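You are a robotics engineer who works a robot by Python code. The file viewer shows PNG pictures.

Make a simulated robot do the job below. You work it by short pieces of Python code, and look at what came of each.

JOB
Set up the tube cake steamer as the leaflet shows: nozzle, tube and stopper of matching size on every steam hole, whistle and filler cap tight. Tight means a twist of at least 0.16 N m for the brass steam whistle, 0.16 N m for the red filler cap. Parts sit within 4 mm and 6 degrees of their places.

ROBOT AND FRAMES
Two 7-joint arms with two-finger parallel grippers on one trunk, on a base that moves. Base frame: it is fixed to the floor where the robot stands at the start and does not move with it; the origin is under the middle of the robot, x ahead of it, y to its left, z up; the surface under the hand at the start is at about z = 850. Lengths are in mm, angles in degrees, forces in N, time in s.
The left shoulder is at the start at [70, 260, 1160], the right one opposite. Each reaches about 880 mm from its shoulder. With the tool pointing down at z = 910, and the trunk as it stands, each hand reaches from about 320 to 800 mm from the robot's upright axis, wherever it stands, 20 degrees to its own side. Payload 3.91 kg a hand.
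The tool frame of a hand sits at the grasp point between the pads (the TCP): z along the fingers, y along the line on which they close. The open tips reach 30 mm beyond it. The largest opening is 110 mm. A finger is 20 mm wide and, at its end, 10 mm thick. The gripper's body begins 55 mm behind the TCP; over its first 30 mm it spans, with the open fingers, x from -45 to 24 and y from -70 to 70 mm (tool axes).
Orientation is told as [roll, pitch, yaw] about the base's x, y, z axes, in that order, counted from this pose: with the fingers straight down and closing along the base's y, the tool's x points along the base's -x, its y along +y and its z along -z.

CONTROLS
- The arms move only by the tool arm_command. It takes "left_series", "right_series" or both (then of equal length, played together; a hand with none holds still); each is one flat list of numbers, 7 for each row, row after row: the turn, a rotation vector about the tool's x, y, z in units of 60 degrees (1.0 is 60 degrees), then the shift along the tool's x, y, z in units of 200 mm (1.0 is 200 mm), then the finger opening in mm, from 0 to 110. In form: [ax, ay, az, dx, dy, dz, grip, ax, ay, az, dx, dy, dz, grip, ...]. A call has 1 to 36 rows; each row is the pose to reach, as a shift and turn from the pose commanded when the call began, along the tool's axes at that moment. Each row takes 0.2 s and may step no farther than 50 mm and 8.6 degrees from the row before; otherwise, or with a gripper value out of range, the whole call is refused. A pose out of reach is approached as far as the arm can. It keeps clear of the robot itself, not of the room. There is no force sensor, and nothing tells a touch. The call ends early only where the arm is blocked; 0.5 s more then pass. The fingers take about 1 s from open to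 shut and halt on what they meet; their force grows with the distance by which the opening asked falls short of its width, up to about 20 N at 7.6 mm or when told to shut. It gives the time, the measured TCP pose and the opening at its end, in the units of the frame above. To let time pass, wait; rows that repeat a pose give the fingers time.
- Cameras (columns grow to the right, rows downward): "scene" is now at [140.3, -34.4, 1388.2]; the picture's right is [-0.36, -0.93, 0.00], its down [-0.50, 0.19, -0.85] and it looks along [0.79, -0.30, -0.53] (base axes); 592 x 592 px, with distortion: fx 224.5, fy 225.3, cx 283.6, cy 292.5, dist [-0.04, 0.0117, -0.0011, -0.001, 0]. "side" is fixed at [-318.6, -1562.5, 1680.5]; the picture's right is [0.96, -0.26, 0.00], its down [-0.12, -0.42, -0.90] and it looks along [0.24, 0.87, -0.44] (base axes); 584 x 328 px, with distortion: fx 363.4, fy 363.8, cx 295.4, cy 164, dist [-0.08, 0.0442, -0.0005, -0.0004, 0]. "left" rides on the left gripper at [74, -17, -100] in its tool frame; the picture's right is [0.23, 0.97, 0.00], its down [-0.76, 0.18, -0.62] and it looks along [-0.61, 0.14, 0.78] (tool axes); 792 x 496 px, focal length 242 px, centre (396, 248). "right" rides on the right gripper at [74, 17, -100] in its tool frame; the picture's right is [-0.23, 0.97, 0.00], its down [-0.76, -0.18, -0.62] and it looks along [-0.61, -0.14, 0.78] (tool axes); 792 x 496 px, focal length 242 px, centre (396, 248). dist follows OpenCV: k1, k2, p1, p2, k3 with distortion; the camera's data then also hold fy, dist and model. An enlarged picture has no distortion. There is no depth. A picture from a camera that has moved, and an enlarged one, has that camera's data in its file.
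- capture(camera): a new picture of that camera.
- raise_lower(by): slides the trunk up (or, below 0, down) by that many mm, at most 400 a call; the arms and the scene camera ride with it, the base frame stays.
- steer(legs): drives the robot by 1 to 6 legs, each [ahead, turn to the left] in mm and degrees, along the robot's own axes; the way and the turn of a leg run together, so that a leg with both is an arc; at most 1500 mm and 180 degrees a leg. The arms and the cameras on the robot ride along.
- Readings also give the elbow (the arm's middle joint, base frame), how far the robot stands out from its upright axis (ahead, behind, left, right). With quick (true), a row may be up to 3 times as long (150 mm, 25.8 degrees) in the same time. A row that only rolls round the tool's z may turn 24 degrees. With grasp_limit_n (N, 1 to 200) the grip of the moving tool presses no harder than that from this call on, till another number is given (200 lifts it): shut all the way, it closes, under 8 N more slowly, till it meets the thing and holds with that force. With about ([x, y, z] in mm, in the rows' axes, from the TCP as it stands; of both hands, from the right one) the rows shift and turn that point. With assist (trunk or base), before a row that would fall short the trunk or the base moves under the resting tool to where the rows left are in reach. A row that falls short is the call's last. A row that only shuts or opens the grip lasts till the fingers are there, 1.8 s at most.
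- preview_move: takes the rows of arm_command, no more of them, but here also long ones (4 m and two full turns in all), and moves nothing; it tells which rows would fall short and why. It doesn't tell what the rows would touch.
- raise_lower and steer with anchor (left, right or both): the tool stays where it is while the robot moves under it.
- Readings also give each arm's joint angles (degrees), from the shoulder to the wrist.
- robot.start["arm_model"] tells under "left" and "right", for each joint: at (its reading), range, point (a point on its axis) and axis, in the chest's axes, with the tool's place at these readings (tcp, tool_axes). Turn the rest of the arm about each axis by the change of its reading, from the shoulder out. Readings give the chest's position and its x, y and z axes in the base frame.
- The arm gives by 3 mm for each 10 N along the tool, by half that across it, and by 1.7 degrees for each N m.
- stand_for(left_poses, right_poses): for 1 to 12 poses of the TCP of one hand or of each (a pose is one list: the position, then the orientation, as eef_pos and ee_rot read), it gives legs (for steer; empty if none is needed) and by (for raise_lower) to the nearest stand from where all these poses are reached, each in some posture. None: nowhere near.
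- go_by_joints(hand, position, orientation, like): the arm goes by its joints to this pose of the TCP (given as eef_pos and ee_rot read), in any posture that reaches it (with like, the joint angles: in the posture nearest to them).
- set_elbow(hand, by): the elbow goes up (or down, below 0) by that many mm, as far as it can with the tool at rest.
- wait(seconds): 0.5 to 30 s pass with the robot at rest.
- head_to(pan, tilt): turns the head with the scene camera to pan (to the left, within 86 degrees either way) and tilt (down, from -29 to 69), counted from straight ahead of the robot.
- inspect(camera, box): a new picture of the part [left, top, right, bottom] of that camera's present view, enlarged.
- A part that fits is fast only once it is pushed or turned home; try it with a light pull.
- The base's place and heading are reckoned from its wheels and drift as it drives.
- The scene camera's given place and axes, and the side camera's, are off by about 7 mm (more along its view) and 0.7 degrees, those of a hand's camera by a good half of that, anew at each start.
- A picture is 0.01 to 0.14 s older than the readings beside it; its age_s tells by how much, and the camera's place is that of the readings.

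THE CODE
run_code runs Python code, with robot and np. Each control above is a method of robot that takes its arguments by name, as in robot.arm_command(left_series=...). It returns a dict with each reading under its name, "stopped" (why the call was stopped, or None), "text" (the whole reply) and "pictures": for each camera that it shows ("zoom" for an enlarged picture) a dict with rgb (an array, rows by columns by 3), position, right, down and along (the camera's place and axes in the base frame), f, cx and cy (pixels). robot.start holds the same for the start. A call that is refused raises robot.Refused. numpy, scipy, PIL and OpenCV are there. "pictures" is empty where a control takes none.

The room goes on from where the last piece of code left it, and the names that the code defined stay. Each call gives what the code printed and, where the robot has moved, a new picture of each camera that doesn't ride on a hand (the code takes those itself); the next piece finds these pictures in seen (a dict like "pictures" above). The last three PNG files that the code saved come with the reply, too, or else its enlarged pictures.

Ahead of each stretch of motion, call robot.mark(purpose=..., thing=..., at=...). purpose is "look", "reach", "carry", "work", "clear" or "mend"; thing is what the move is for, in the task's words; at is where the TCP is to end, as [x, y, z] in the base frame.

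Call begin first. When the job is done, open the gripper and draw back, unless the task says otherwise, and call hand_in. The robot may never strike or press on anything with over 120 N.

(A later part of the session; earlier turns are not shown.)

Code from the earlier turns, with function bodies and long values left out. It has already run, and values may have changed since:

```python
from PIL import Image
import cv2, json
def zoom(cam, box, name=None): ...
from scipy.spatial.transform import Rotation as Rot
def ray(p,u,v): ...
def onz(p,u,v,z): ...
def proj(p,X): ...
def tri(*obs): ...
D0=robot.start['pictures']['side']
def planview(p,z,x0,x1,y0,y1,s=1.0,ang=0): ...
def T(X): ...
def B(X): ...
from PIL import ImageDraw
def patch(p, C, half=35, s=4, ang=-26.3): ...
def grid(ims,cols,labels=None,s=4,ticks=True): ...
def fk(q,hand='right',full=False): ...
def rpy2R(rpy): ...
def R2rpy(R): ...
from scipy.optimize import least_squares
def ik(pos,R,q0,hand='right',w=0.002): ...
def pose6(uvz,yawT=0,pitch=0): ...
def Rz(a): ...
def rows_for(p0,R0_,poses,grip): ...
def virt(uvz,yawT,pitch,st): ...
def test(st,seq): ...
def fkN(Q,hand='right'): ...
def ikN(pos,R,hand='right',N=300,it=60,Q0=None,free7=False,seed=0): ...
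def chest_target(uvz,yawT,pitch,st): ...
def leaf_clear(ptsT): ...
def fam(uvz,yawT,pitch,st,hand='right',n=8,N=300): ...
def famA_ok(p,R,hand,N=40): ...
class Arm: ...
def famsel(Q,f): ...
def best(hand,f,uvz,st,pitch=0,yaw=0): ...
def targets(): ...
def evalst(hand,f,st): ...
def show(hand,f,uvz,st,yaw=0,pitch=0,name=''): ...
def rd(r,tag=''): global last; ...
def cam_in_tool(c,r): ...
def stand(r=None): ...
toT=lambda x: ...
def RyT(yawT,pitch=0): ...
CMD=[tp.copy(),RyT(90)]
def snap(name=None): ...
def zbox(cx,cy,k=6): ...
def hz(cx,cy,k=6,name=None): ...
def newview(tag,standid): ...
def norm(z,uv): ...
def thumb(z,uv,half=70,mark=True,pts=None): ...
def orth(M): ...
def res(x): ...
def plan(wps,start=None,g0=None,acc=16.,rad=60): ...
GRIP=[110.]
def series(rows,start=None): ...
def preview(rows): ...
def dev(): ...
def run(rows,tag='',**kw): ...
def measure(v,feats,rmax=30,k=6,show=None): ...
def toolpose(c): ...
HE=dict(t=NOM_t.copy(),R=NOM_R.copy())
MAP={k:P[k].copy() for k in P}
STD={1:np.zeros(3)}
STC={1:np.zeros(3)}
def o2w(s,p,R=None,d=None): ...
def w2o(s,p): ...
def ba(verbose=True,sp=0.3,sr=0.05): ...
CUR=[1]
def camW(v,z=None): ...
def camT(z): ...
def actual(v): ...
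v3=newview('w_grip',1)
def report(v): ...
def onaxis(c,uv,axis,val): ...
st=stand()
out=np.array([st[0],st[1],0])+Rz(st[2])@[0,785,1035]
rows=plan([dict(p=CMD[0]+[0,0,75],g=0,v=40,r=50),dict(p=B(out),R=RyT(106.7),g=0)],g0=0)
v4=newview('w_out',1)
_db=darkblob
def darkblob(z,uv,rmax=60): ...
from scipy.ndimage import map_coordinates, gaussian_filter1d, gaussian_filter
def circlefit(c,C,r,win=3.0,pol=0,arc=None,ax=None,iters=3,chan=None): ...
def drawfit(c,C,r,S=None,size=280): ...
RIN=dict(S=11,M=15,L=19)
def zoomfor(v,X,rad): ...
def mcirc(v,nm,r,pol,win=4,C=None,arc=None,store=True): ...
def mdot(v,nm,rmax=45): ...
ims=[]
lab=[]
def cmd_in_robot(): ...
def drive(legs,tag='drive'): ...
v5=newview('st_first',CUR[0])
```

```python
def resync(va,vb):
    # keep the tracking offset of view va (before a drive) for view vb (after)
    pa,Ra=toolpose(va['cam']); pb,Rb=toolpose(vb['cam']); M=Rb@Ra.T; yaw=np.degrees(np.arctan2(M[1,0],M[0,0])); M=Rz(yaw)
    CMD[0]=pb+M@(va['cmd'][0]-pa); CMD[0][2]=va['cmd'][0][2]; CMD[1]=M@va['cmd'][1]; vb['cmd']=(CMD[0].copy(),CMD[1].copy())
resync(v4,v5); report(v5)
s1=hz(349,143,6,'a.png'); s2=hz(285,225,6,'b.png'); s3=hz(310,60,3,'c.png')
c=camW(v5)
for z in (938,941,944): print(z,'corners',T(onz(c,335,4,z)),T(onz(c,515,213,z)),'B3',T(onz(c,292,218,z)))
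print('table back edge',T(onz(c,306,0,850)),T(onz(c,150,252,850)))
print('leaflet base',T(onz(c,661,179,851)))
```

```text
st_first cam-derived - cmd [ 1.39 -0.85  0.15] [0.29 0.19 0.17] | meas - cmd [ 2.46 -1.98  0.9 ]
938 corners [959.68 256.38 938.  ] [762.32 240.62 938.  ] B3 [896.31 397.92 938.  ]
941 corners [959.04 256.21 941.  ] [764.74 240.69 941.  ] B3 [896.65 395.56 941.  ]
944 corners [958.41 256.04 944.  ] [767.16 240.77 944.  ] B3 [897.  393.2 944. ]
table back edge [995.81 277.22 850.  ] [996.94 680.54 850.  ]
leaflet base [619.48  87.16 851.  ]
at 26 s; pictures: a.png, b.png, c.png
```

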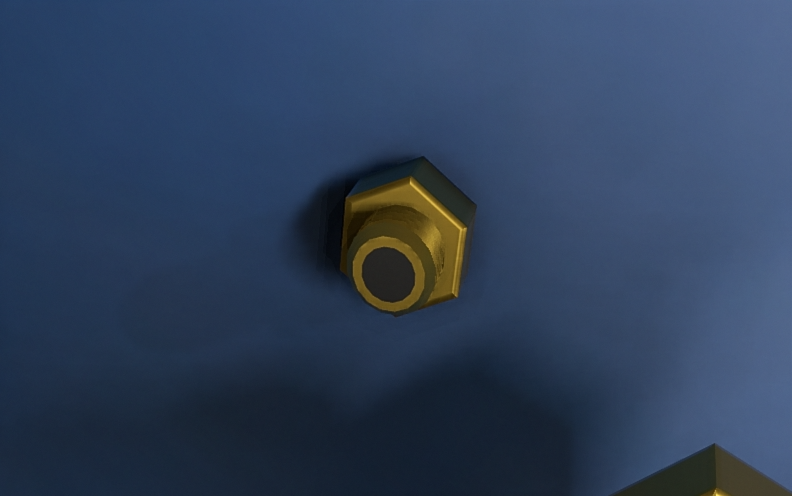

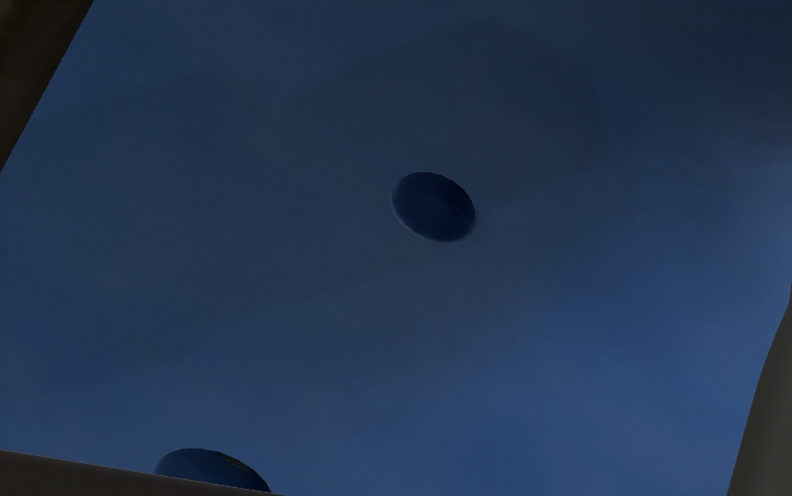

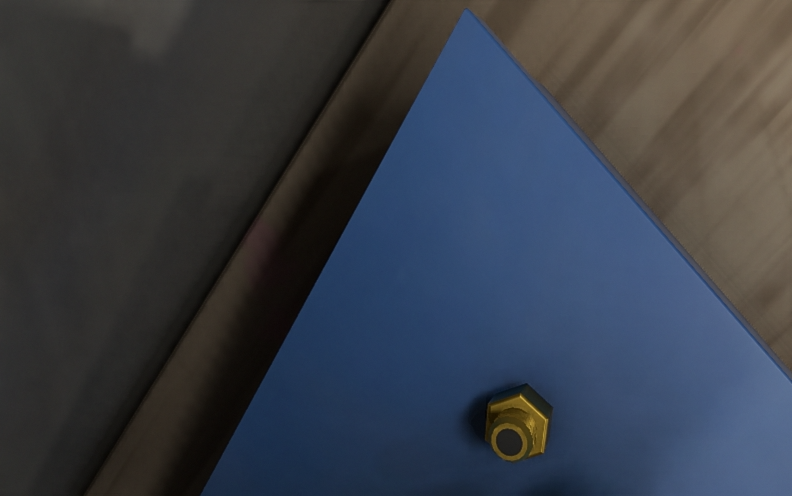

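```python
c=camW(v5,s1); b=darkblob(s1,np.array([389,274.]),20); print(b)
v5['obs']['stud']=norm(s1,b[1])
bot=[(423,156),(477,205)]; top=[(411,177),(466,227),(458,296),(346,201),(341,271)]
Z0=941
def hexfit(x):
    cx,cy,r,a,zh,zt=x; out=[]
    for z,pts in ((Z0,bot),(zh,top)):
        for uv in pts:
            X=onz(c,*uv,z)[:2]-[cx,cy]; an=np.degrees(np.arctan2(X[1],X[0])); an=a+60*np.round((an-a)/60)
            out+=list(X-r*np.array([np.cos(np.radians(an)),np.sin(np.radians(an))]))
    return out+list(onz(c,*b[1],zt)[:2]-[cx,cy])
X=onz(c,*b[1],961); Y=onz(c,411,177,950)-X
s=least_squares(hexfit,[X[0],X[1],9,np.degrees(np.arctan2(Y[1],Y[0])),950,961]); print(s.x,np.abs(s.fun).max())
MAP['stud']=np.r_[s.x[:2],s.x[5]]; print(T(MAP['stud']))
MAP['B3']=onz(camW(v5),292,218,941)
im=mcirc(v5,'B3',6,1,2.5)
print(circlefit(c,MAP['stud'],3.3,1,1)[1],circlefit(c,MAP['stud'],4.6,0.5,0)[1])
Image.fromarray(im).save('a.png')
```

```text
(np.float64(0.5984520628730011), array([388.4 , 274.89]), np.int32(2282))
[ 945.4  -129.51    8.09  -80.6   951.36  961.77] 0.11951438982965401
[904.92 302.77 961.77]
   B3 [896.86 396.19 941.  ] r 6.16 inl 0.93
2.9903836631422394 4.049912389033404
at 26 s; pictures: a.png
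```

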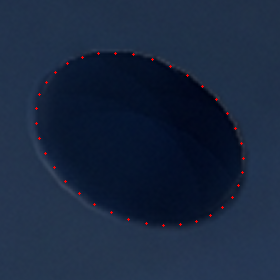

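```python
S_o=w2o(CUR[0],MAP['stud'])
robot.mark(purpose='carry',thing='brass steam whistle',at=[float(S_o[0]),float(S_o[1]),996.])
tg=np.r_[S_o[:2],1015.]
rows=plan([dict(p=tg+[0,0,12],g=0,v=25,r=15),dict(p=tg,g=0,v=15)],acc=10); print(len(rows),preview(rows))
run(rows,'stud hover')
v6=newview('stud_hover',CUR[0]); Image.fromarray(v6['rgb']).save('a.png'); report(v6)
s4=hz(400,190,6,'b.png')
```

```text
5 every row is in reach
stud hover t 27.6 stopped None | tcpT [ 906.89  303.76 1016.6 ] rot [0.1, -0.2, 98.8] w 18.1
   q [5.9, 126.0, -106.5, 79.1, 10.6, 46.6, -56.8] elbowT [ 667.38  250.75 1393.  ] base [202.3, 226.8, -116.3] chest [204.1, 226.1, 1198.6]
    left joints allow a turn about the tool's z of [150.0, -280.0]
   rows 5 dev [1.97 0.99 1.6 ] [0.11 0.2  0.28]
stud_hover cam-derived - cmd [1.87 0.43 2.47] [0.19 0.2  0.15] | meas - cmd [1.97 0.99 1.6 ]
at 28 s; pictures: scene, side, a.png, b.png
```

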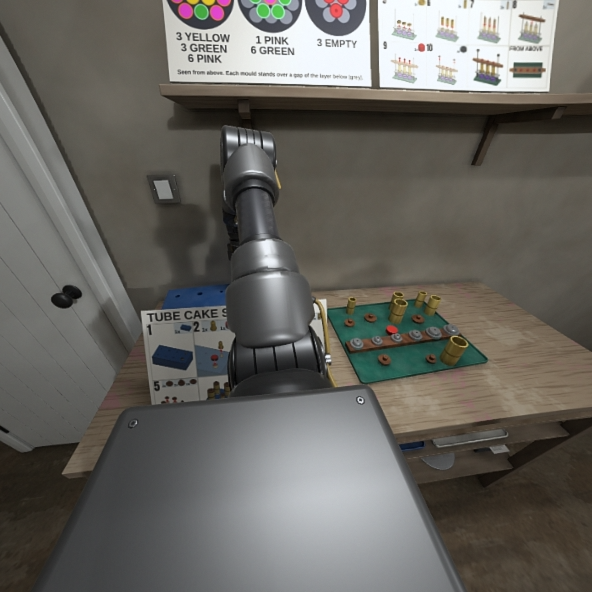

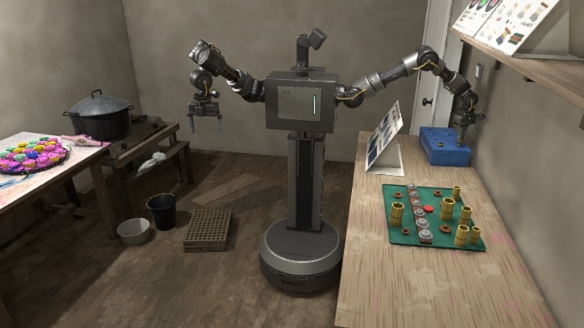

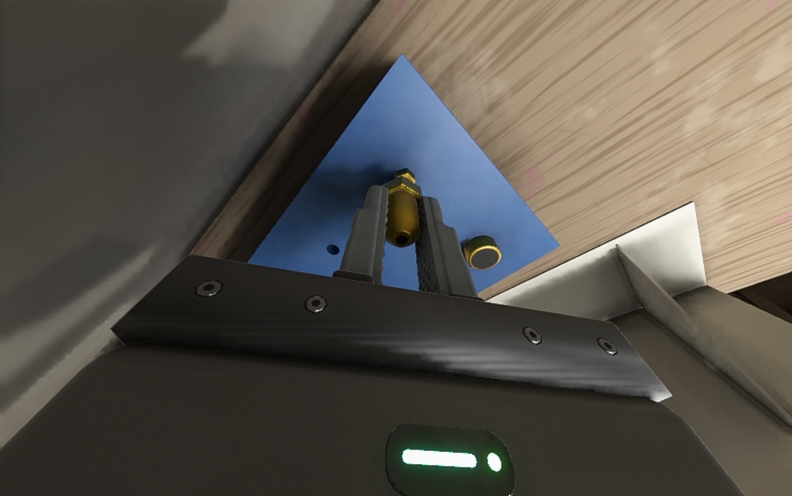

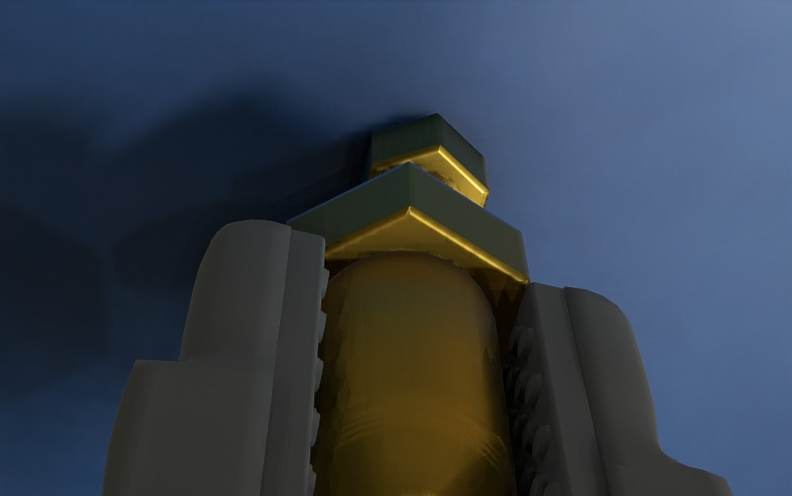

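```python
v5['obs']['sv1']=norm(s1,(423,156)); v5['obs']['sv2']=norm(s1,(477,205))
v6['obs']['sv1']=norm(s4,(438,113)); v6['obs']['sv2']=norm(s4,(484,155))
MAP['sv1']=onz(camW(v5,s1),423,156,941); MAP['sv2']=onz(camW(v5,s1),477,205,941)
ims=[mcirc(v6,'B3',6.1,1,2.5)]
MAP['neck']=onz(camW(v6),483,256,955)
zz=hz(482,252,6,'b.png')
ims.append(mcirc(v6,'neck',13,1,2.5))
grid(ims,2,ticks=False).save('a.png')
ba(['stud','sv1','sv2','B3','neck'])
```

```text
B3 [895.91 396.06 941.  ] r 6.17 inl 0.98
   neck [805.82 294.37 955.  ] r 11.77 inl 1.00
cost 6.3 HE [-7.4  -1.13  2.81  0.41 -0.27  0.08] sd [0.5  0.38 0.73 0.14 0.13 0.11] finger [-0.22  0.04  0.02]
   B3 [897.61 393.98 944.69] [11.22 12.82  2.  ]
   neck [806.52 295.33 955.26] [12.46 12.39  7.77]
   stud [905.39 303.4  961.78] [11.54 12.62  7.97]
   sv1 [910.25 295.48 945.87] [11.58 12.44  1.83]
   sv2 [902.19 295.05 944.36] [11.56 12.36  1.84]
   stand 2 [0.39 0.03 0.05] [12.34 15.96  1.3 ]
   w_grip [ 0.33  0.04 -0.13  0.01 -0.    0.01] {'sM2': 0.2}
   w_out [ 0.   -0.01  0.04  0.   -0.    0.  ] {'nS1': 0.3, 'nM2': 0.0, 'nL1': 0.0, 'sL1': 0.0, 'sL2': 0.0, 'sM1': 0.3, 'sS1': 0.0, 'sS2': 0.0, 'tS1': 0.0, 'tM1': 0.0, 'tL1': 0.0, 'tL2': 0.0}
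   st_first [-0.07 -0.24  0.08 -0.   -0.   -0.  ] {'stud': 0.0, 'B3': 0.6, 'sv1': 0.1, 'sv2': 0.6}
   stud_hover [ 0.07  0.24 -0.09 -0.    0.   -0.  ] {'sv1': 0.1, 'sv2': 0.5, 'B3': 0.6, 'neck': 0.0}
at 28 s; pictures: b.png, a.png
```

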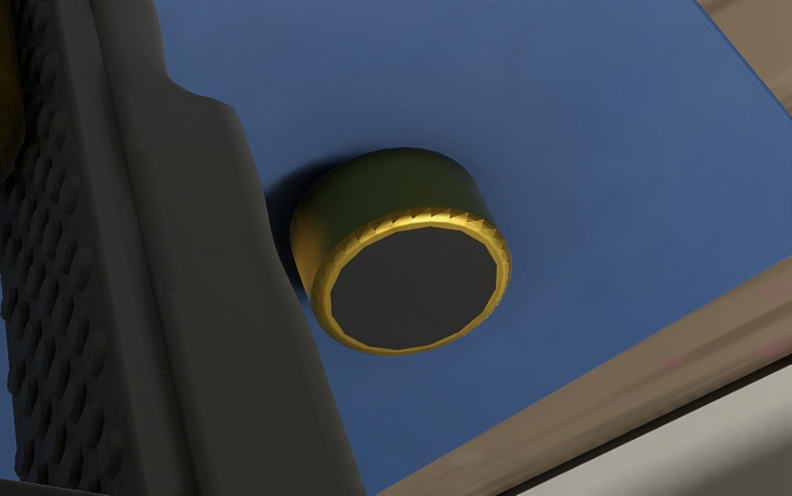

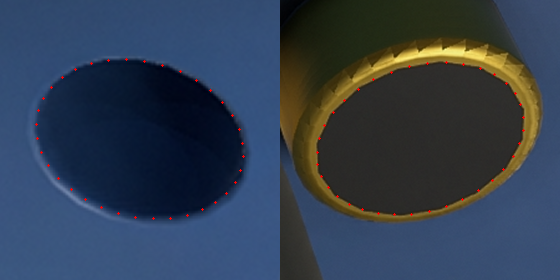

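```python
def side(X,name=None,w=48):
    uv=proj(D0,X); h=w*328/584
    z=zoom('side',[int(uv[0]-w),int(uv[1]-h),int(uv[0]+w),int(uv[1]+h)])
    if name:
        u2=proj(z,X); I=Image.fromarray(z['rgb']).crop((int(u2[0])-110,int(u2[1])-90,int(u2[0])+110,int(u2[1])+60)).resize((880,600),Image.BICUBIC); I.save(name)
    return z
zz=side(B([912,310,965]),'a.png')
ZL=944.5
c=camW(v5,s1); Z0=ZL
X=onz(c,*b[1],965); Y=onz(c,411,177,954)-X
s=least_squares(hexfit,[X[0],X[1],8,np.degrees(np.arctan2(Y[1],Y[0])),954,965]); print(s.x,np.abs(s.fun).max())
MAP['stud']=np.r_[s.x[:2],s.x[5]]
def intool(v,X):
    p,R=o2w(v['stand'],*actual(v)); return R.T@(X-p)
print('stud in tool',intool(v6,MAP['stud']))
# direct: hex bottom vertices in this view
c6=camW(v6,s4); print(intool(v6,onz(c6,438,113,ZL)-(onz(c,423,156,ZL)-MAP['stud'])))
ct=camT(s4); print('whistle vertices',onaxis(ct,(409,162),2,43.4),onaxis(ct,(522,233),2,43.4),onaxis(ct,(286,221),2,43.4),onaxis(ct,(410,207),2,31.4))
```

```text
[ 945.76 -130.19    7.94  -80.57  954.68  964.91] 0.11708820438612966
stud in tool [ 1.    2.33 52.46]
[ 0.88  2.67 52.46]
whistle vertices [13.49 -2.6  43.4 ] [ 8.8  10.54 43.4 ] [  4.61 -13.4   43.4 ] [13.86 -2.8  31.4 ]
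at 28 s; pictures: a.png
```

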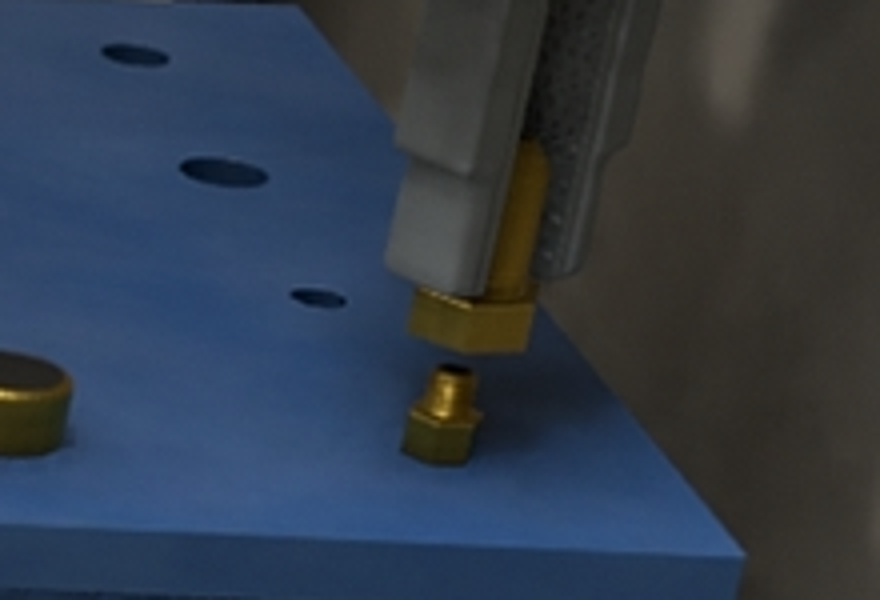

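```python
def nudge(dtool,n=2,g=None,tag='nudge',**kw):
    d=CMD[1]@np.array(dtool,float); g=GRIP[0] if g is None else g
    return run([(CMD[0]+d*(i+1)/n,CMD[1],g) for i in range(n)],tag,**kw)
nudge([1.25,2.6,6.5])
v7=newview('stud_low',CUR[0]); report(v7)
s5=hz(400,190,6,'b.png')
ims=[mcirc(v7,'B3',6.0,1,2.5),mcirc(v7,'neck',11.7,1,2.5)]
print('stud in tool',intool(v7,MAP['stud']))
zz=side(B([912,310,965]),'a.png')
```

```text
nudge t 28.3 stopped None | tcpT [ 906.11  299.47 1009.6 ] rot [0.1, -0.3, 98.8] w 18.1
   q [5.6, 125.5, -106.1, 79.8, 10.5, 45.5, -56.7] elbowT [ 669.67  251.55 1390.2 ] base [202.3, 226.8, -116.3] chest [204.1, 226.0, 1198.6]
    left joints allow a turn about the tool's z of [150.0, -280.0]
   rows 2 dev [ 2.61 -0.79  1.1 ] [0.19 0.25 0.28]
stud_low cam-derived - cmd [ 2.6  -0.04  1.55] [0.25 0.13 0.14] | meas - cmd [ 2.61 -0.79  1.1 ]
   B3 [898.86 393.63 944.69] r 6.05 inl 1.00
   neck [807.59 294.82 955.26] r 11.75 inl 1.00
stud in tool [-1.3   0.03 45.15]
at 28 s; pictures: scene, side, b.png, a.png
```

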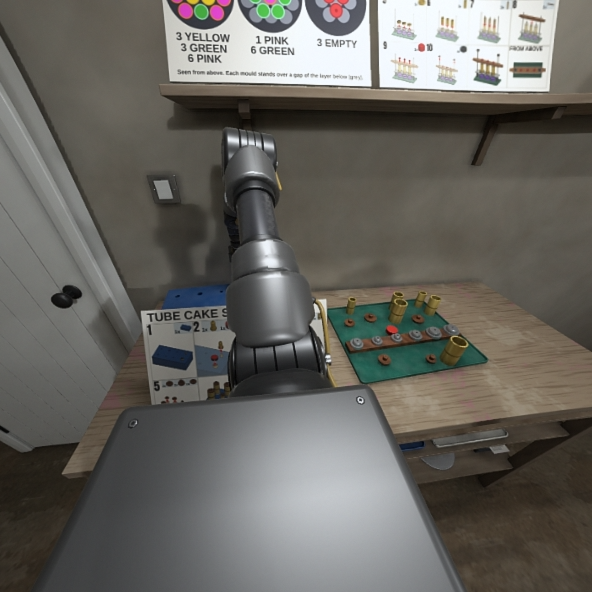

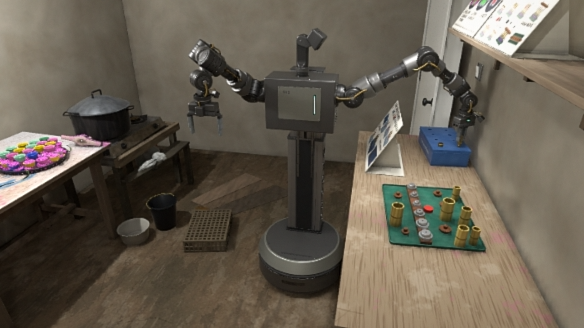

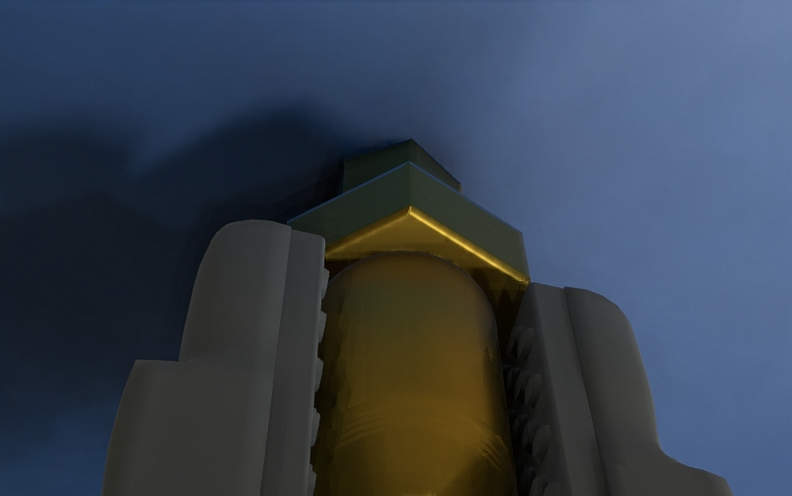

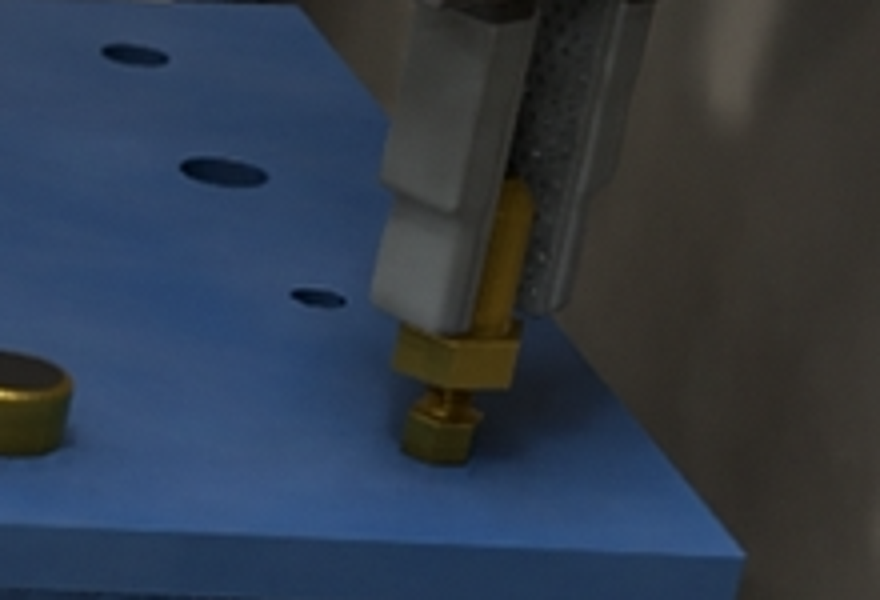

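```python
v7['obs']['sv1']=norm(s5,(412,139)); v7['obs']['sv2']=norm(s5,(460,183))
ba(['stud','sv1','sv2','B3','neck'],sp=0.45,sr=0.08)
for v in (v5,v6,v7): report(v)
c=camW(v5,s1); ZL=np.mean([MAP[k][2] for k in ('sv1','sv2','B3')]); Z0=ZL
X=onz(c,*b[1],965); Y=onz(c,411,177,954)-X
s=least_squares(hexfit,[X[0],X[1],8,np.degrees(np.arctan2(Y[1],Y[0])),954,965]); print(ZL,s.x)
MAP['stud']=np.r_[s.x[:2],s.x[5]]
print('stud in tool',intool(v7,MAP['stud']))
print(intool(v7,onz(camW(v7,s5),412,139,ZL)-(onz(c,423,156,ZL)-MAP['stud'])))
ct=camT(s5); V=[onaxis(ct,uv,2,43.4) for uv in ((409,162),(522,233),(286,221))]; print('whistle axis',V[1]+V[2]-V[0])
```

```text
cost 7.3 HE [-7.3  -1.07  2.64  0.41 -0.29  0.05] sd [0.56 0.48 0.75 0.19 0.17 0.13] finger [-0.21  0.08 -0.01]
   B3 [897.47 394.29 944.23] [11.2  12.82  2.25]
   neck [807.25 294.89 956.08] [11.94 12.06  5.65]
   stud [905.51 302.07 964.91] [11.53 12.61  7.97]
   sv1 [910.11 295.38 945.1 ] [11.57 12.42  2.12]
   sv2 [902.02 294.93 943.74] [11.55 12.35  2.12]
   stand 2 [0.02 0.29 0.03] [12.33 15.96  1.3 ]
   w_out [-0.01 -0.02  0.07  0.   -0.01  0.  ] {'nS1': 0.2, 'nM2': 0.0, 'nL1': 0.0, 'sL1': 0.0, 'sL2': 0.0, 'sM1': 0.2, 'sS1': 0.0, 'sS2': 0.0, 'tS1': 0.0, 'tM1': 0.0, 'tL1': 0.0, 'tL2': 0.0}
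   st_first [ 0.06 -0.58  0.22 -0.   -0.02 -0.02] {'stud': 0.0, 'B3': 0.6, 'sv1': 0.2, 'sv2': 0.4}
   stud_hover [ 0.44 -0.08 -0.09 -0.01 -0.    0.  ] {'sv1': 0.4, 'sv2': 0.5, 'B3': 0.3, 'neck': 0.3}
   stud_low [-0.51  0.7  -0.12  0.    0.01  0.  ] {'B3': 0.4, 'neck': 0.3, 'sv1': 0.5, 'sv2': 0.1}
st_first cam-derived - cmd [ 1.7  -1.34  0.37] [0.3  0.17 0.15] | meas - cmd [ 2.46 -1.98  0.9 ]
stud_hover cam-derived - cmd [2.29 0.55 2.38] [0.18 0.2  0.16] | meas - cmd [1.97 0.99 1.6 ]
stud_low cam-derived - cmd [1.83 0.37 1.43] [0.24 0.15 0.15] | meas - cmd [ 2.61 -0.79  1.1 ]
944.3559322350535 [ 945.55 -130.35    7.96  -80.57  954.55  964.8 ]
stud in tool [-0.23 -0.56 45.14]
[-0.23 -0.39 45.14]
whistle axis [-0.09 -0.25 43.4 ]
at 28 s; pictures: none, as the robot has not moved
```

```python
def pnp(v,sp=0.45,sr=0.08,sx=1.0,verbose=True):
    ks=[k for k in v['obs']]; p0,R0_=toolpose(v['cam']); X=np.array([MAP[k] for k in ks]); n=np.array([v['obs'][k] for k in ks])
    def f(e):
        p,Rt=o2w(v['stand'],p0+e[:3],Rot.from_rotvec(np.radians(e[3:])).as_matrix()@R0_)
        Y=(X-p-Rt@HE['t'])@(Rt@HE['R']); return np.r_[((Y[:,:2]/Y[:,2:]-n)*1449/sx).ravel(),e/[sp,sp,sp,sr,sr,sr]]
    s=least_squares(f,np.zeros(6),loss='soft_l1',f_scale=2.5); v['e']=s.x
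    if verbose: print('   pnp e',s.x,'res',np.abs(s.fun[:-6]).max().round(1))
def lidview(tag,show=True):
    v=newview(tag,CUR[0]); mcirc(v,'B3',6.0,1,2.5); mcirc(v,'neck',11.7,1,2.5); pnp(v); report(v); return v
robot.mark(purpose='work',thing='brass steam whistle',at=[float(x) for x in CMD[0]-[0,0,11]])
nudge([0,0,9.5],3)
v8=lidview('stud_on'); print('stud in tool',intool(v8,MAP['stud']))
s6=hz(400,210,4,'b.png'); zz=side(B([912,310,965]),'a.png')
```

```text
nudge t 29.1 stopped None | tcpT [ 906.07  300.9  1002.8 ] rot [0.0, -0.2, 98.8] w 18.1
   q [5.7, 124.8, -106.1, 79.7, 10.4, 44.8, -56.7] elbowT [ 671.08  247.56 1386.3 ] base [202.3, 226.8, -116.3] chest [204.0, 226.5, 1198.7]
    left joints allow a turn about the tool's z of [150.0, -280.0]
   rows 3 dev [2.57 0.64 3.8 ] [0.16 0.11 0.28]
   B3 [898.16 394.94 944.23] r 6.07 inl 1.00
   neck [807.66 295.59 956.08] r 11.71 inl 1.00
   pnp e [-0.76 -0.22 -0.12 -0.    0.    0.05] res 0.4
stud_on cam-derived - cmd [2.58 0.32 4.74] [0.28 0.11 0.18] | meas - cmd [2.57 0.64 3.8 ]
stud in tool [-0.72  0.06 38.95]
at 29 s; pictures: scene, side, b.png, a.png
```

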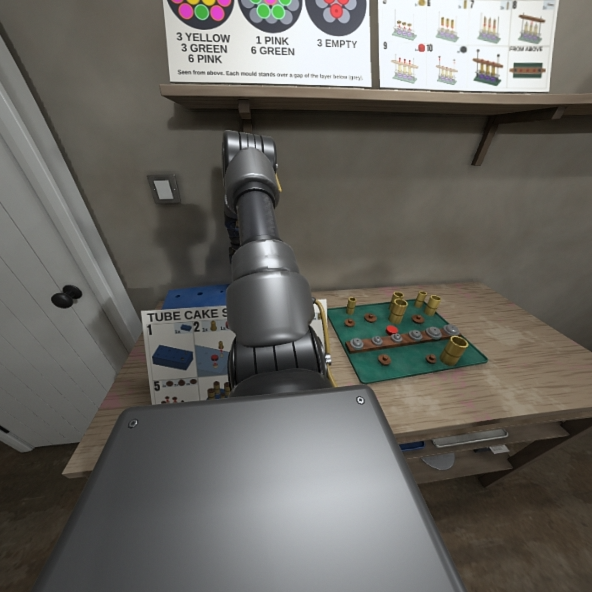

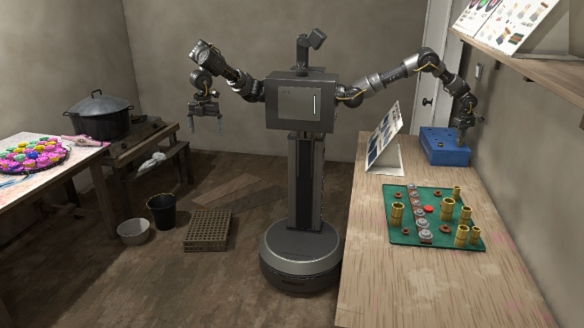

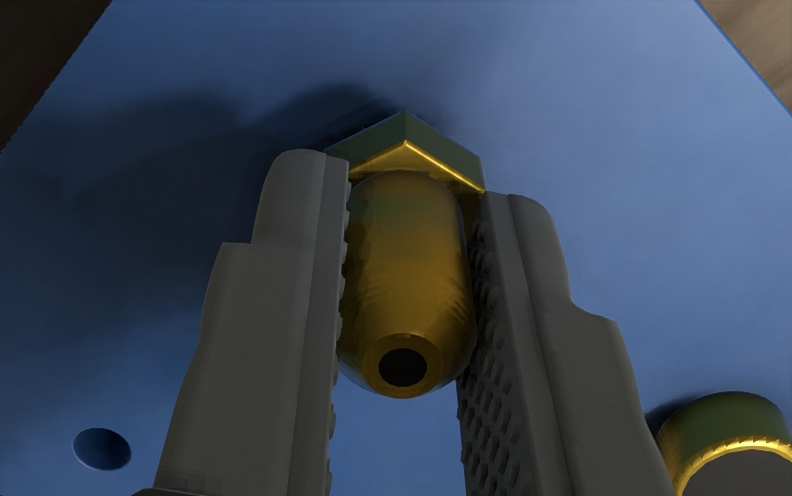

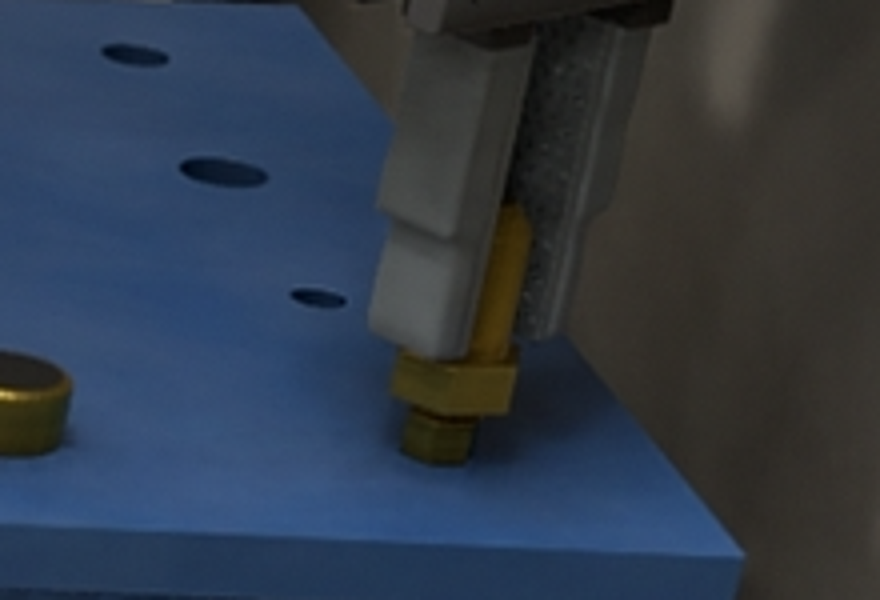

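```python
print('camera T',T(camW(v8)['position']))
def roll_rows(ang,g,dz=0,step=22,p_end=None):
    n=max(2,int(np.ceil(abs(ang)/step))+1); w=np.ones(n); w[0]=w[-1]=0.5; s=np.cumsum(w)/w.sum()
    g=np.interp(s,np.linspace(0,1,len(g)),g) if np.ndim(g) else np.full(n,g)
    return [(CMD[0]+[0,0,-dz*x],CMD[1]@Rz(ang*x),float(gg)) for x,gg in zip(s,g)]
rows=roll_rows(112,0); print(len(rows),preview(rows))
run(rows,'turn1')
v9=newview('wh_turn1',CUR[0]); Image.fromarray(v9['rgb']).save('c.png'); report(v9)
s7=hz(400,210,4,'b.png'); zz=side(B([912,310,965]),'a.png')
```

```text
camera T [ 959.24  256.63 1100.78]
7 every row is in reach
turn1 t 31.1 stopped None | tcpT [ 904.28  301.36 1003.  ] rot [0.1, 0.0, -13.2] w 18.1
   q [-13.9, 118.9, -115.2, 75.1, 47.6, 38.7, -146.9] elbowT [ 689.85  197.61 1353.6 ] base [202.3, 226.8, -116.3] chest [203.5, 228.0, 1198.7]
    left joints allow a turn about the tool's z of [40.0, -360.0]
   rows 7 dev [0.78 1.1  4.  ] [0.1  0.02 0.28]
wh_turn1 cam-derived - cmd [ 1.42 -0.02  4.91] [ 0.19 -0.    0.18] | meas - cmd [0.78 1.1  4.  ]
at 31 s; pictures: scene, side, c.png, b.png, a.png
```

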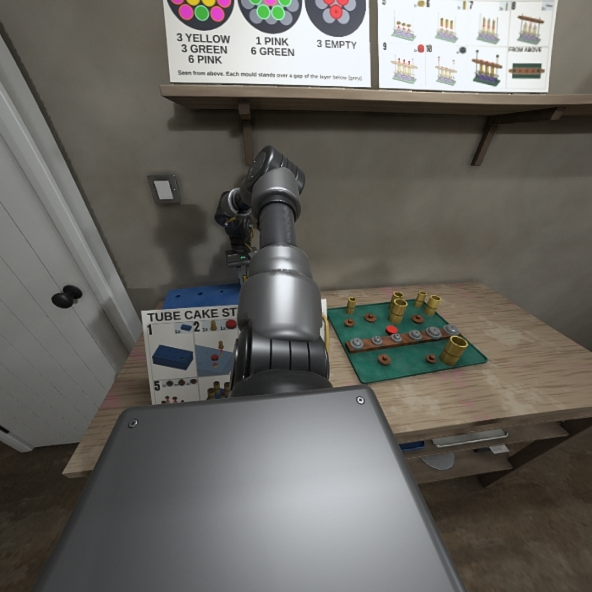

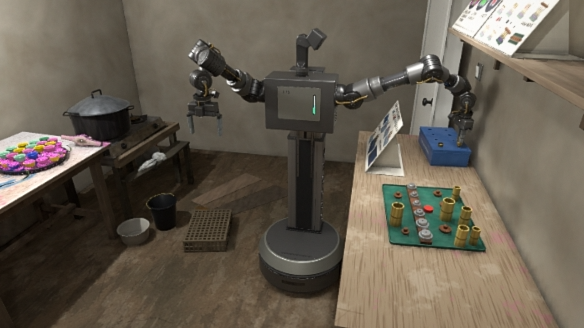

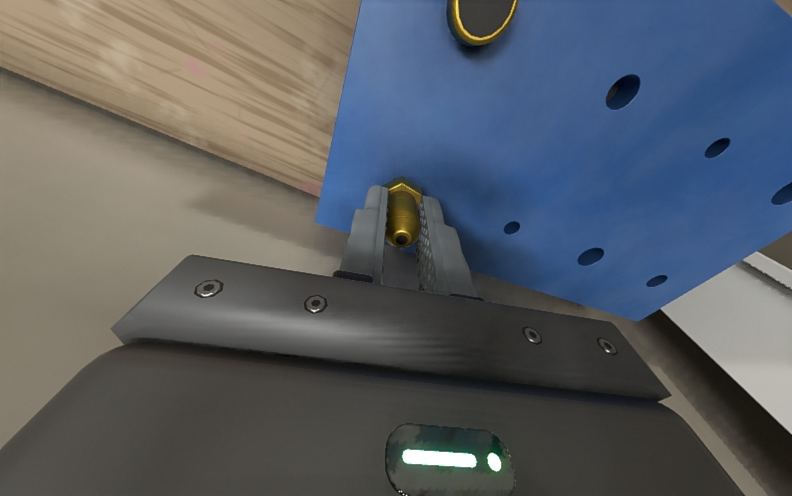

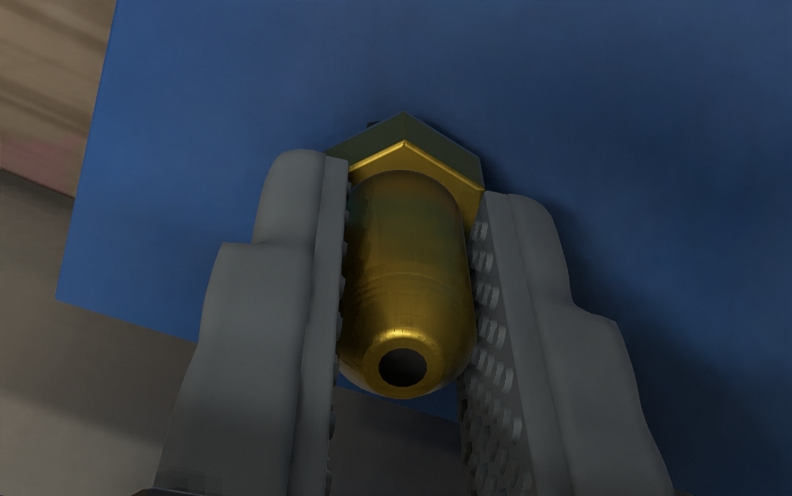

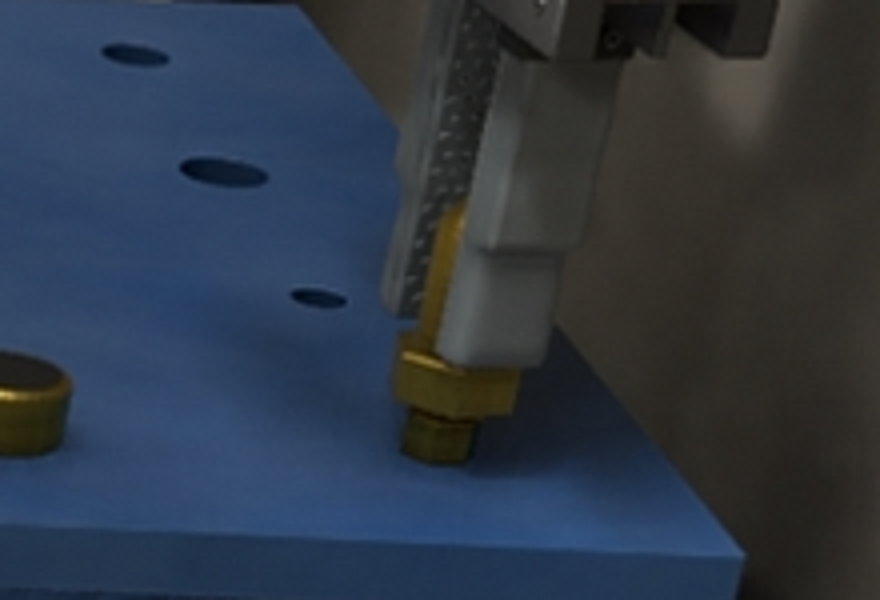

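```python
c=camW(v9)
RH=dict(B1=8,B2=10,B3=6,F1=10,F2=6,F3=8)
for k,uv in dict(B2=(591,256),B1=(657,281),F3=(623,92),F2=(717,148),F1=(785,193)).items(): MAP[k]=onz(c,*uv,ZL)
ims=[mcirc(v9,k,RH[k],1,3) for k in RH]; ims.append(mcirc(v9,'neck',11.7,1,2.5))
grid(ims,7,ticks=False).save('a.png')
ba(list(RH)+['neck'],sp=0.45,sr=0.08)
for v in (v7,v8,v9): report(v); print(T(o2w(2,actual(v)[0])))
```

```text
B1 [884.29 555.81 944.36] r 8.01 inl 0.88
   B2 [891.09 474.87 944.36] r 10.09 inl 0.95
   B3 [897.92 394.2  944.23] r 6.10 inl 1.00
   F1 [789.5  548.02 944.36] r 9.88 inl 0.53
   F2 [796.21 467.1  944.36] r 6.08 inl 0.93
   F3 [803.07 386.17 944.36] r 8.12 inl 0.98
   neck [810.11 294.01 956.08] r 11.79 inl 0.51
cost 10.0 HE [-7.22 -0.68  2.42  0.45 -0.41 -0.01] sd [0.53 0.37 0.72 0.18 0.12 0.11] finger [-0.19  0.12  0.  ]
   B1 [884.   555.16 944.26] [11.23 14.07  7.25]
   B2 [890.69 474.54 944.39] [10.45 12.04  7.57]
   B3 [897.39 394.05 944.44] [8.76 9.54 1.03]
   F1 [789.6  546.89 944.62] [ 9.53 14.77  7.27]
   F2 [796.03 466.96 944.36] [ 8.9 12.6  7.6]
   F3 [802.71 386.36 944.37] [ 8.69 10.56  7.84]
   neck [810.31 293.8  959.32] [9.03 8.85 1.06]
   stand 2 [-0.35  0.46  0.02] [ 9.62 15.54  1.22]
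   stud_hover [ 0.57 -0.15 -0.07 -0.01 -0.02  0.01] {'sv1': 0.3, 'sv2': 0.6, 'B3': 0.3, 'neck': 0.4}
   stud_low [-0.34  0.64 -0.06  0.01  0.01 -0.  ] {'B3': 0.3, 'neck': 0.2, 'sv1': 0.5, 'sv2': 0.1}
   stud_on [-0.61 -0.28 -0.   -0.01  0.02  0.03] {'B3': 0.2, 'neck': 0.2}
   wh_turn1 [ 0.22  0.44 -0.1   0.    0.01 -0.04] {'B1': 0.0, 'B2': 0.0, 'B3': 0.2, 'F1': 0.0, 'F2': 0.0, 'F3': 0.0, 'neck': 0.2}
stud_low cam-derived - cmd [2.01 0.38 1.49] [0.25 0.15 0.14] | meas - cmd [ 2.61 -0.79  1.1 ]
[ 905.    301.13 1009.99]
stud_on cam-derived - cmd [2.73 0.34 4.86] [0.28 0.12 0.16] | meas - cmd [2.57 0.64 3.8 ]
[ 905.72  301.09 1003.86]
wh_turn1 cam-derived - cmd [1.42 0.47 4.81] [0.18 0.   0.15] | meas - cmd [0.78 1.1  4.  ]
[ 904.4   301.22 1003.81]
at 31 s; pictures: a.png
```

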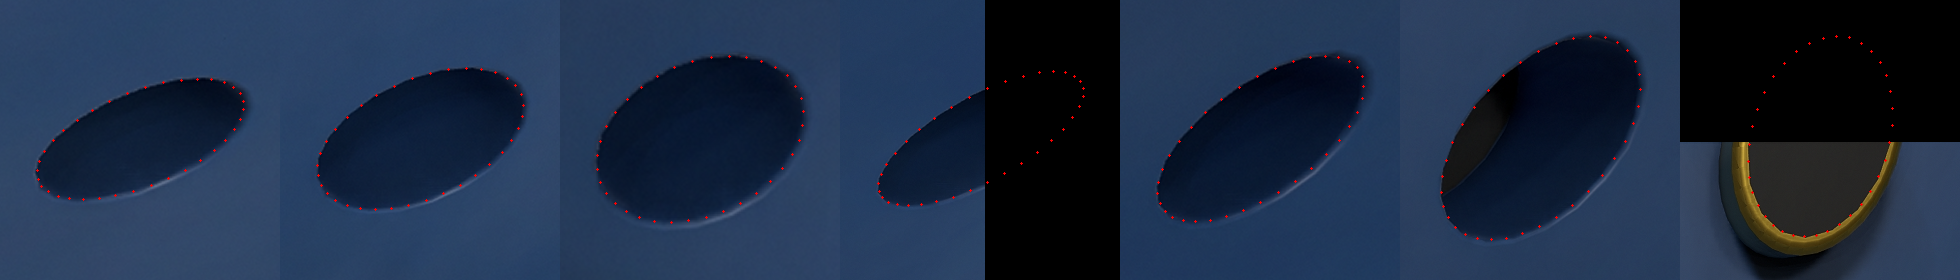

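```python
rows=roll_rows(36,0,step=14); print(len(rows),preview(rows))
run(rows,'turn1b')
def visible(v,X,rad=0,margin=6):
    c=camW(v); Y=np.array(X)-c['position']
    if Y@c['along']<20: return False
    u,w=proj(c,X); m=margin+rad*241/(Y@c['along'])
    if not(m<u<792-m and m<w<496-m): return False
    # gripper body and fingers
    if w+m>np.interp(u,[0,110,190,615,670,792],[450,328,254,322,398,496]): return False
    ct=camT(v['cam']); hw=v['w']/2
    for sy in (-1,1):
        pts=np.array([[x,sy*(hw+t),z] for x in (-10,10) for t,z in ((0,30),(10,30),(0,-40),(18,-40),(15,5))])
        hull=cv2.convexHull(proj(ct,pts).astype(np.float32))
        if cv2.pointPolygonTest(hull,(float(u),float(w)),True)>-m+margin: return False
    return True
FREE=set(RH)|{'neck'}
def lidview(tag,show=None):
    v=newview(tag,CUR[0]); ims=[]
    for k in sorted(FREE):
        r=RH.get(k,11.7)
        if visible(v,MAP[k],r*0.5): ims.append(mcirc(v,k,r,1,2.5))
    if v['obs']: pnp(v)
    report(v); print('   tcp world T',T(o2w(v['stand'],actual(v)[0])))
    if show and ims: grid(ims,len(ims),ticks=False).save(show)
    return v
v10=lidview('wh_turn1b'); Image.fromarray(v10['rgb']).save('c.png')
s8=hz(400,210,4,'b.png'); zz=side(B([912,310,965]),'a.png')
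```

```text
4 every row is in reach
turn1b t 32.4 stopped None | tcpT [ 904.33  301.71 1002.8 ] rot [0.1, 0.0, -49.3] w 18.1
   q [-26.7, 114.3, -118.3, 70.6, 65.5, 31.1, -172.3] elbowT [ 698.74  176.24 1325.7 ] base [202.3, 226.8, -116.3] chest [204.4, 228.1, 1200.8]
    left joints allow a turn about the tool's z of [10.0, -360.0]
   rows 4 dev [0.83 1.45 3.8 ] [ 0.09 -0.04  0.18]
   B2 [889.67 472.47 944.39] r 10.02 inl 0.97
   B3 [896.49 392.32 944.44] r 6.08 inl 1.00
   pnp e [ 1.06  0.91  0.51  0.05 -0.03 -0.07] res 0.6
wh_turn1b cam-derived - cmd [1.36 0.83 4.55] [ 0.23 -0.07  0.19] | meas - cmd [0.83 1.45 3.8 ]
   tcp world T [ 904.34  301.57 1003.55]
at 32 s; pictures: scene, side, c.png, b.png, a.png
```

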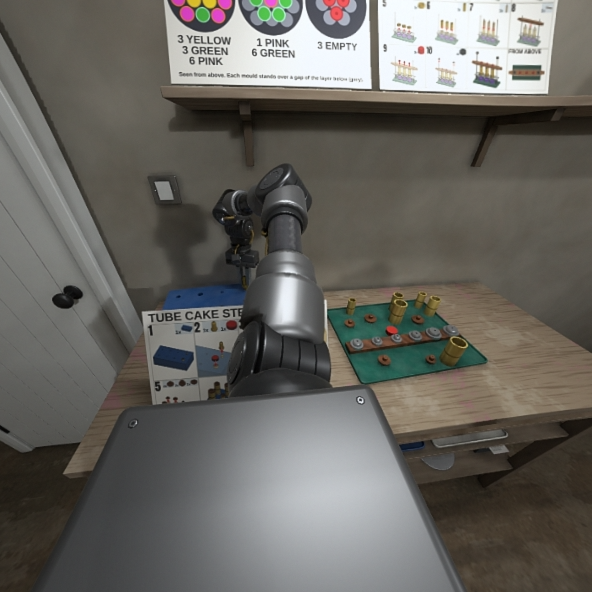

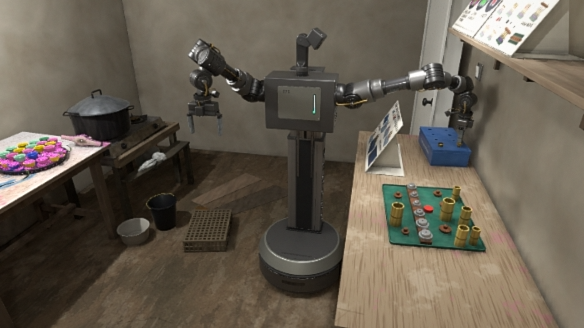

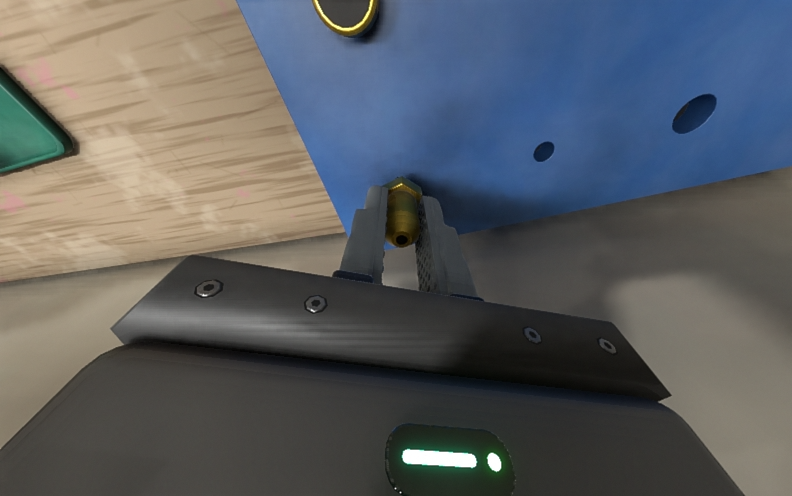

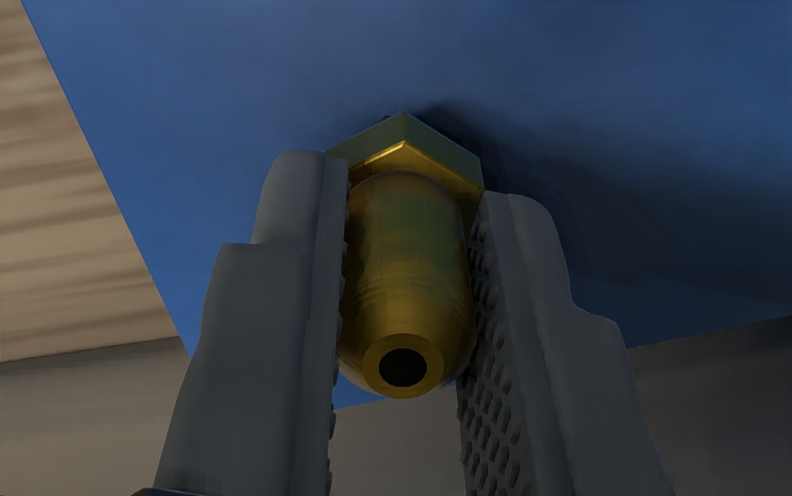

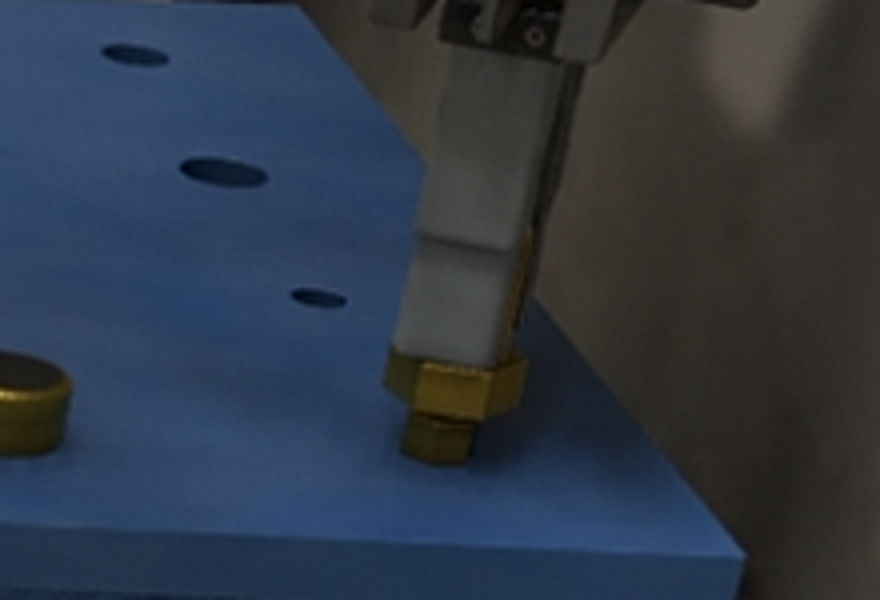

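```python
def regrip_rows(back,gopen,up):
    p=CMD[0]+[0,0,up]; rows=[(p,CMD[1],0.),(p,CMD[1],gopen)]
    n=int(np.ceil(back/22))+1; w=np.ones(n); w[0]=w[-1]=0.5; s=np.cumsum(w)/w.sum()
    rows+=[(p,CMD[1]@Rz(-back*x),gopen) for x in s]
    return rows
rows=regrip_rows(140,30.,3.6); print(len(rows),preview(rows))
run(rows,'back1')
v11=lidview('wh_back1'); s9=hz(400,210,4,'b.png'); zz=side(B([912,310,965]),'a.png')
```

```text
10 every row is in reach
back1 t 35.1 stopped None | tcpT [ 906.6   299.83 1002.1 ] rot [0.0, -0.1, 90.9] w 30.3
   q [-0.4, 123.1, -109.3, 79.0, 22.9, 43.4, -57.3] elbowT [ 677.71  230.31 1384.3 ] base [202.3, 226.8, -116.3] chest [205.5, 226.1, 1200.1]
    left joints allow a turn about the tool's z of [150.0, -290.0]
   rows 10 dev [ 3.1  -0.43 -0.5 ] [0.09 0.05 0.38]
   neck [811.92 293.13 959.32] r 11.39 inl 0.93
   pnp e [-0.4   0.55  0.79  0.03  0.04 -0.02] res 0.6
wh_back1 cam-derived - cmd [ 2.79 -0.28  0.06] [0.02 0.11 0.26] | meas - cmd [ 3.1  -0.43 -0.5 ]
   tcp world T [ 905.77  300.47 1002.66]
at 35 s; pictures: scene, side, b.png, a.png
```

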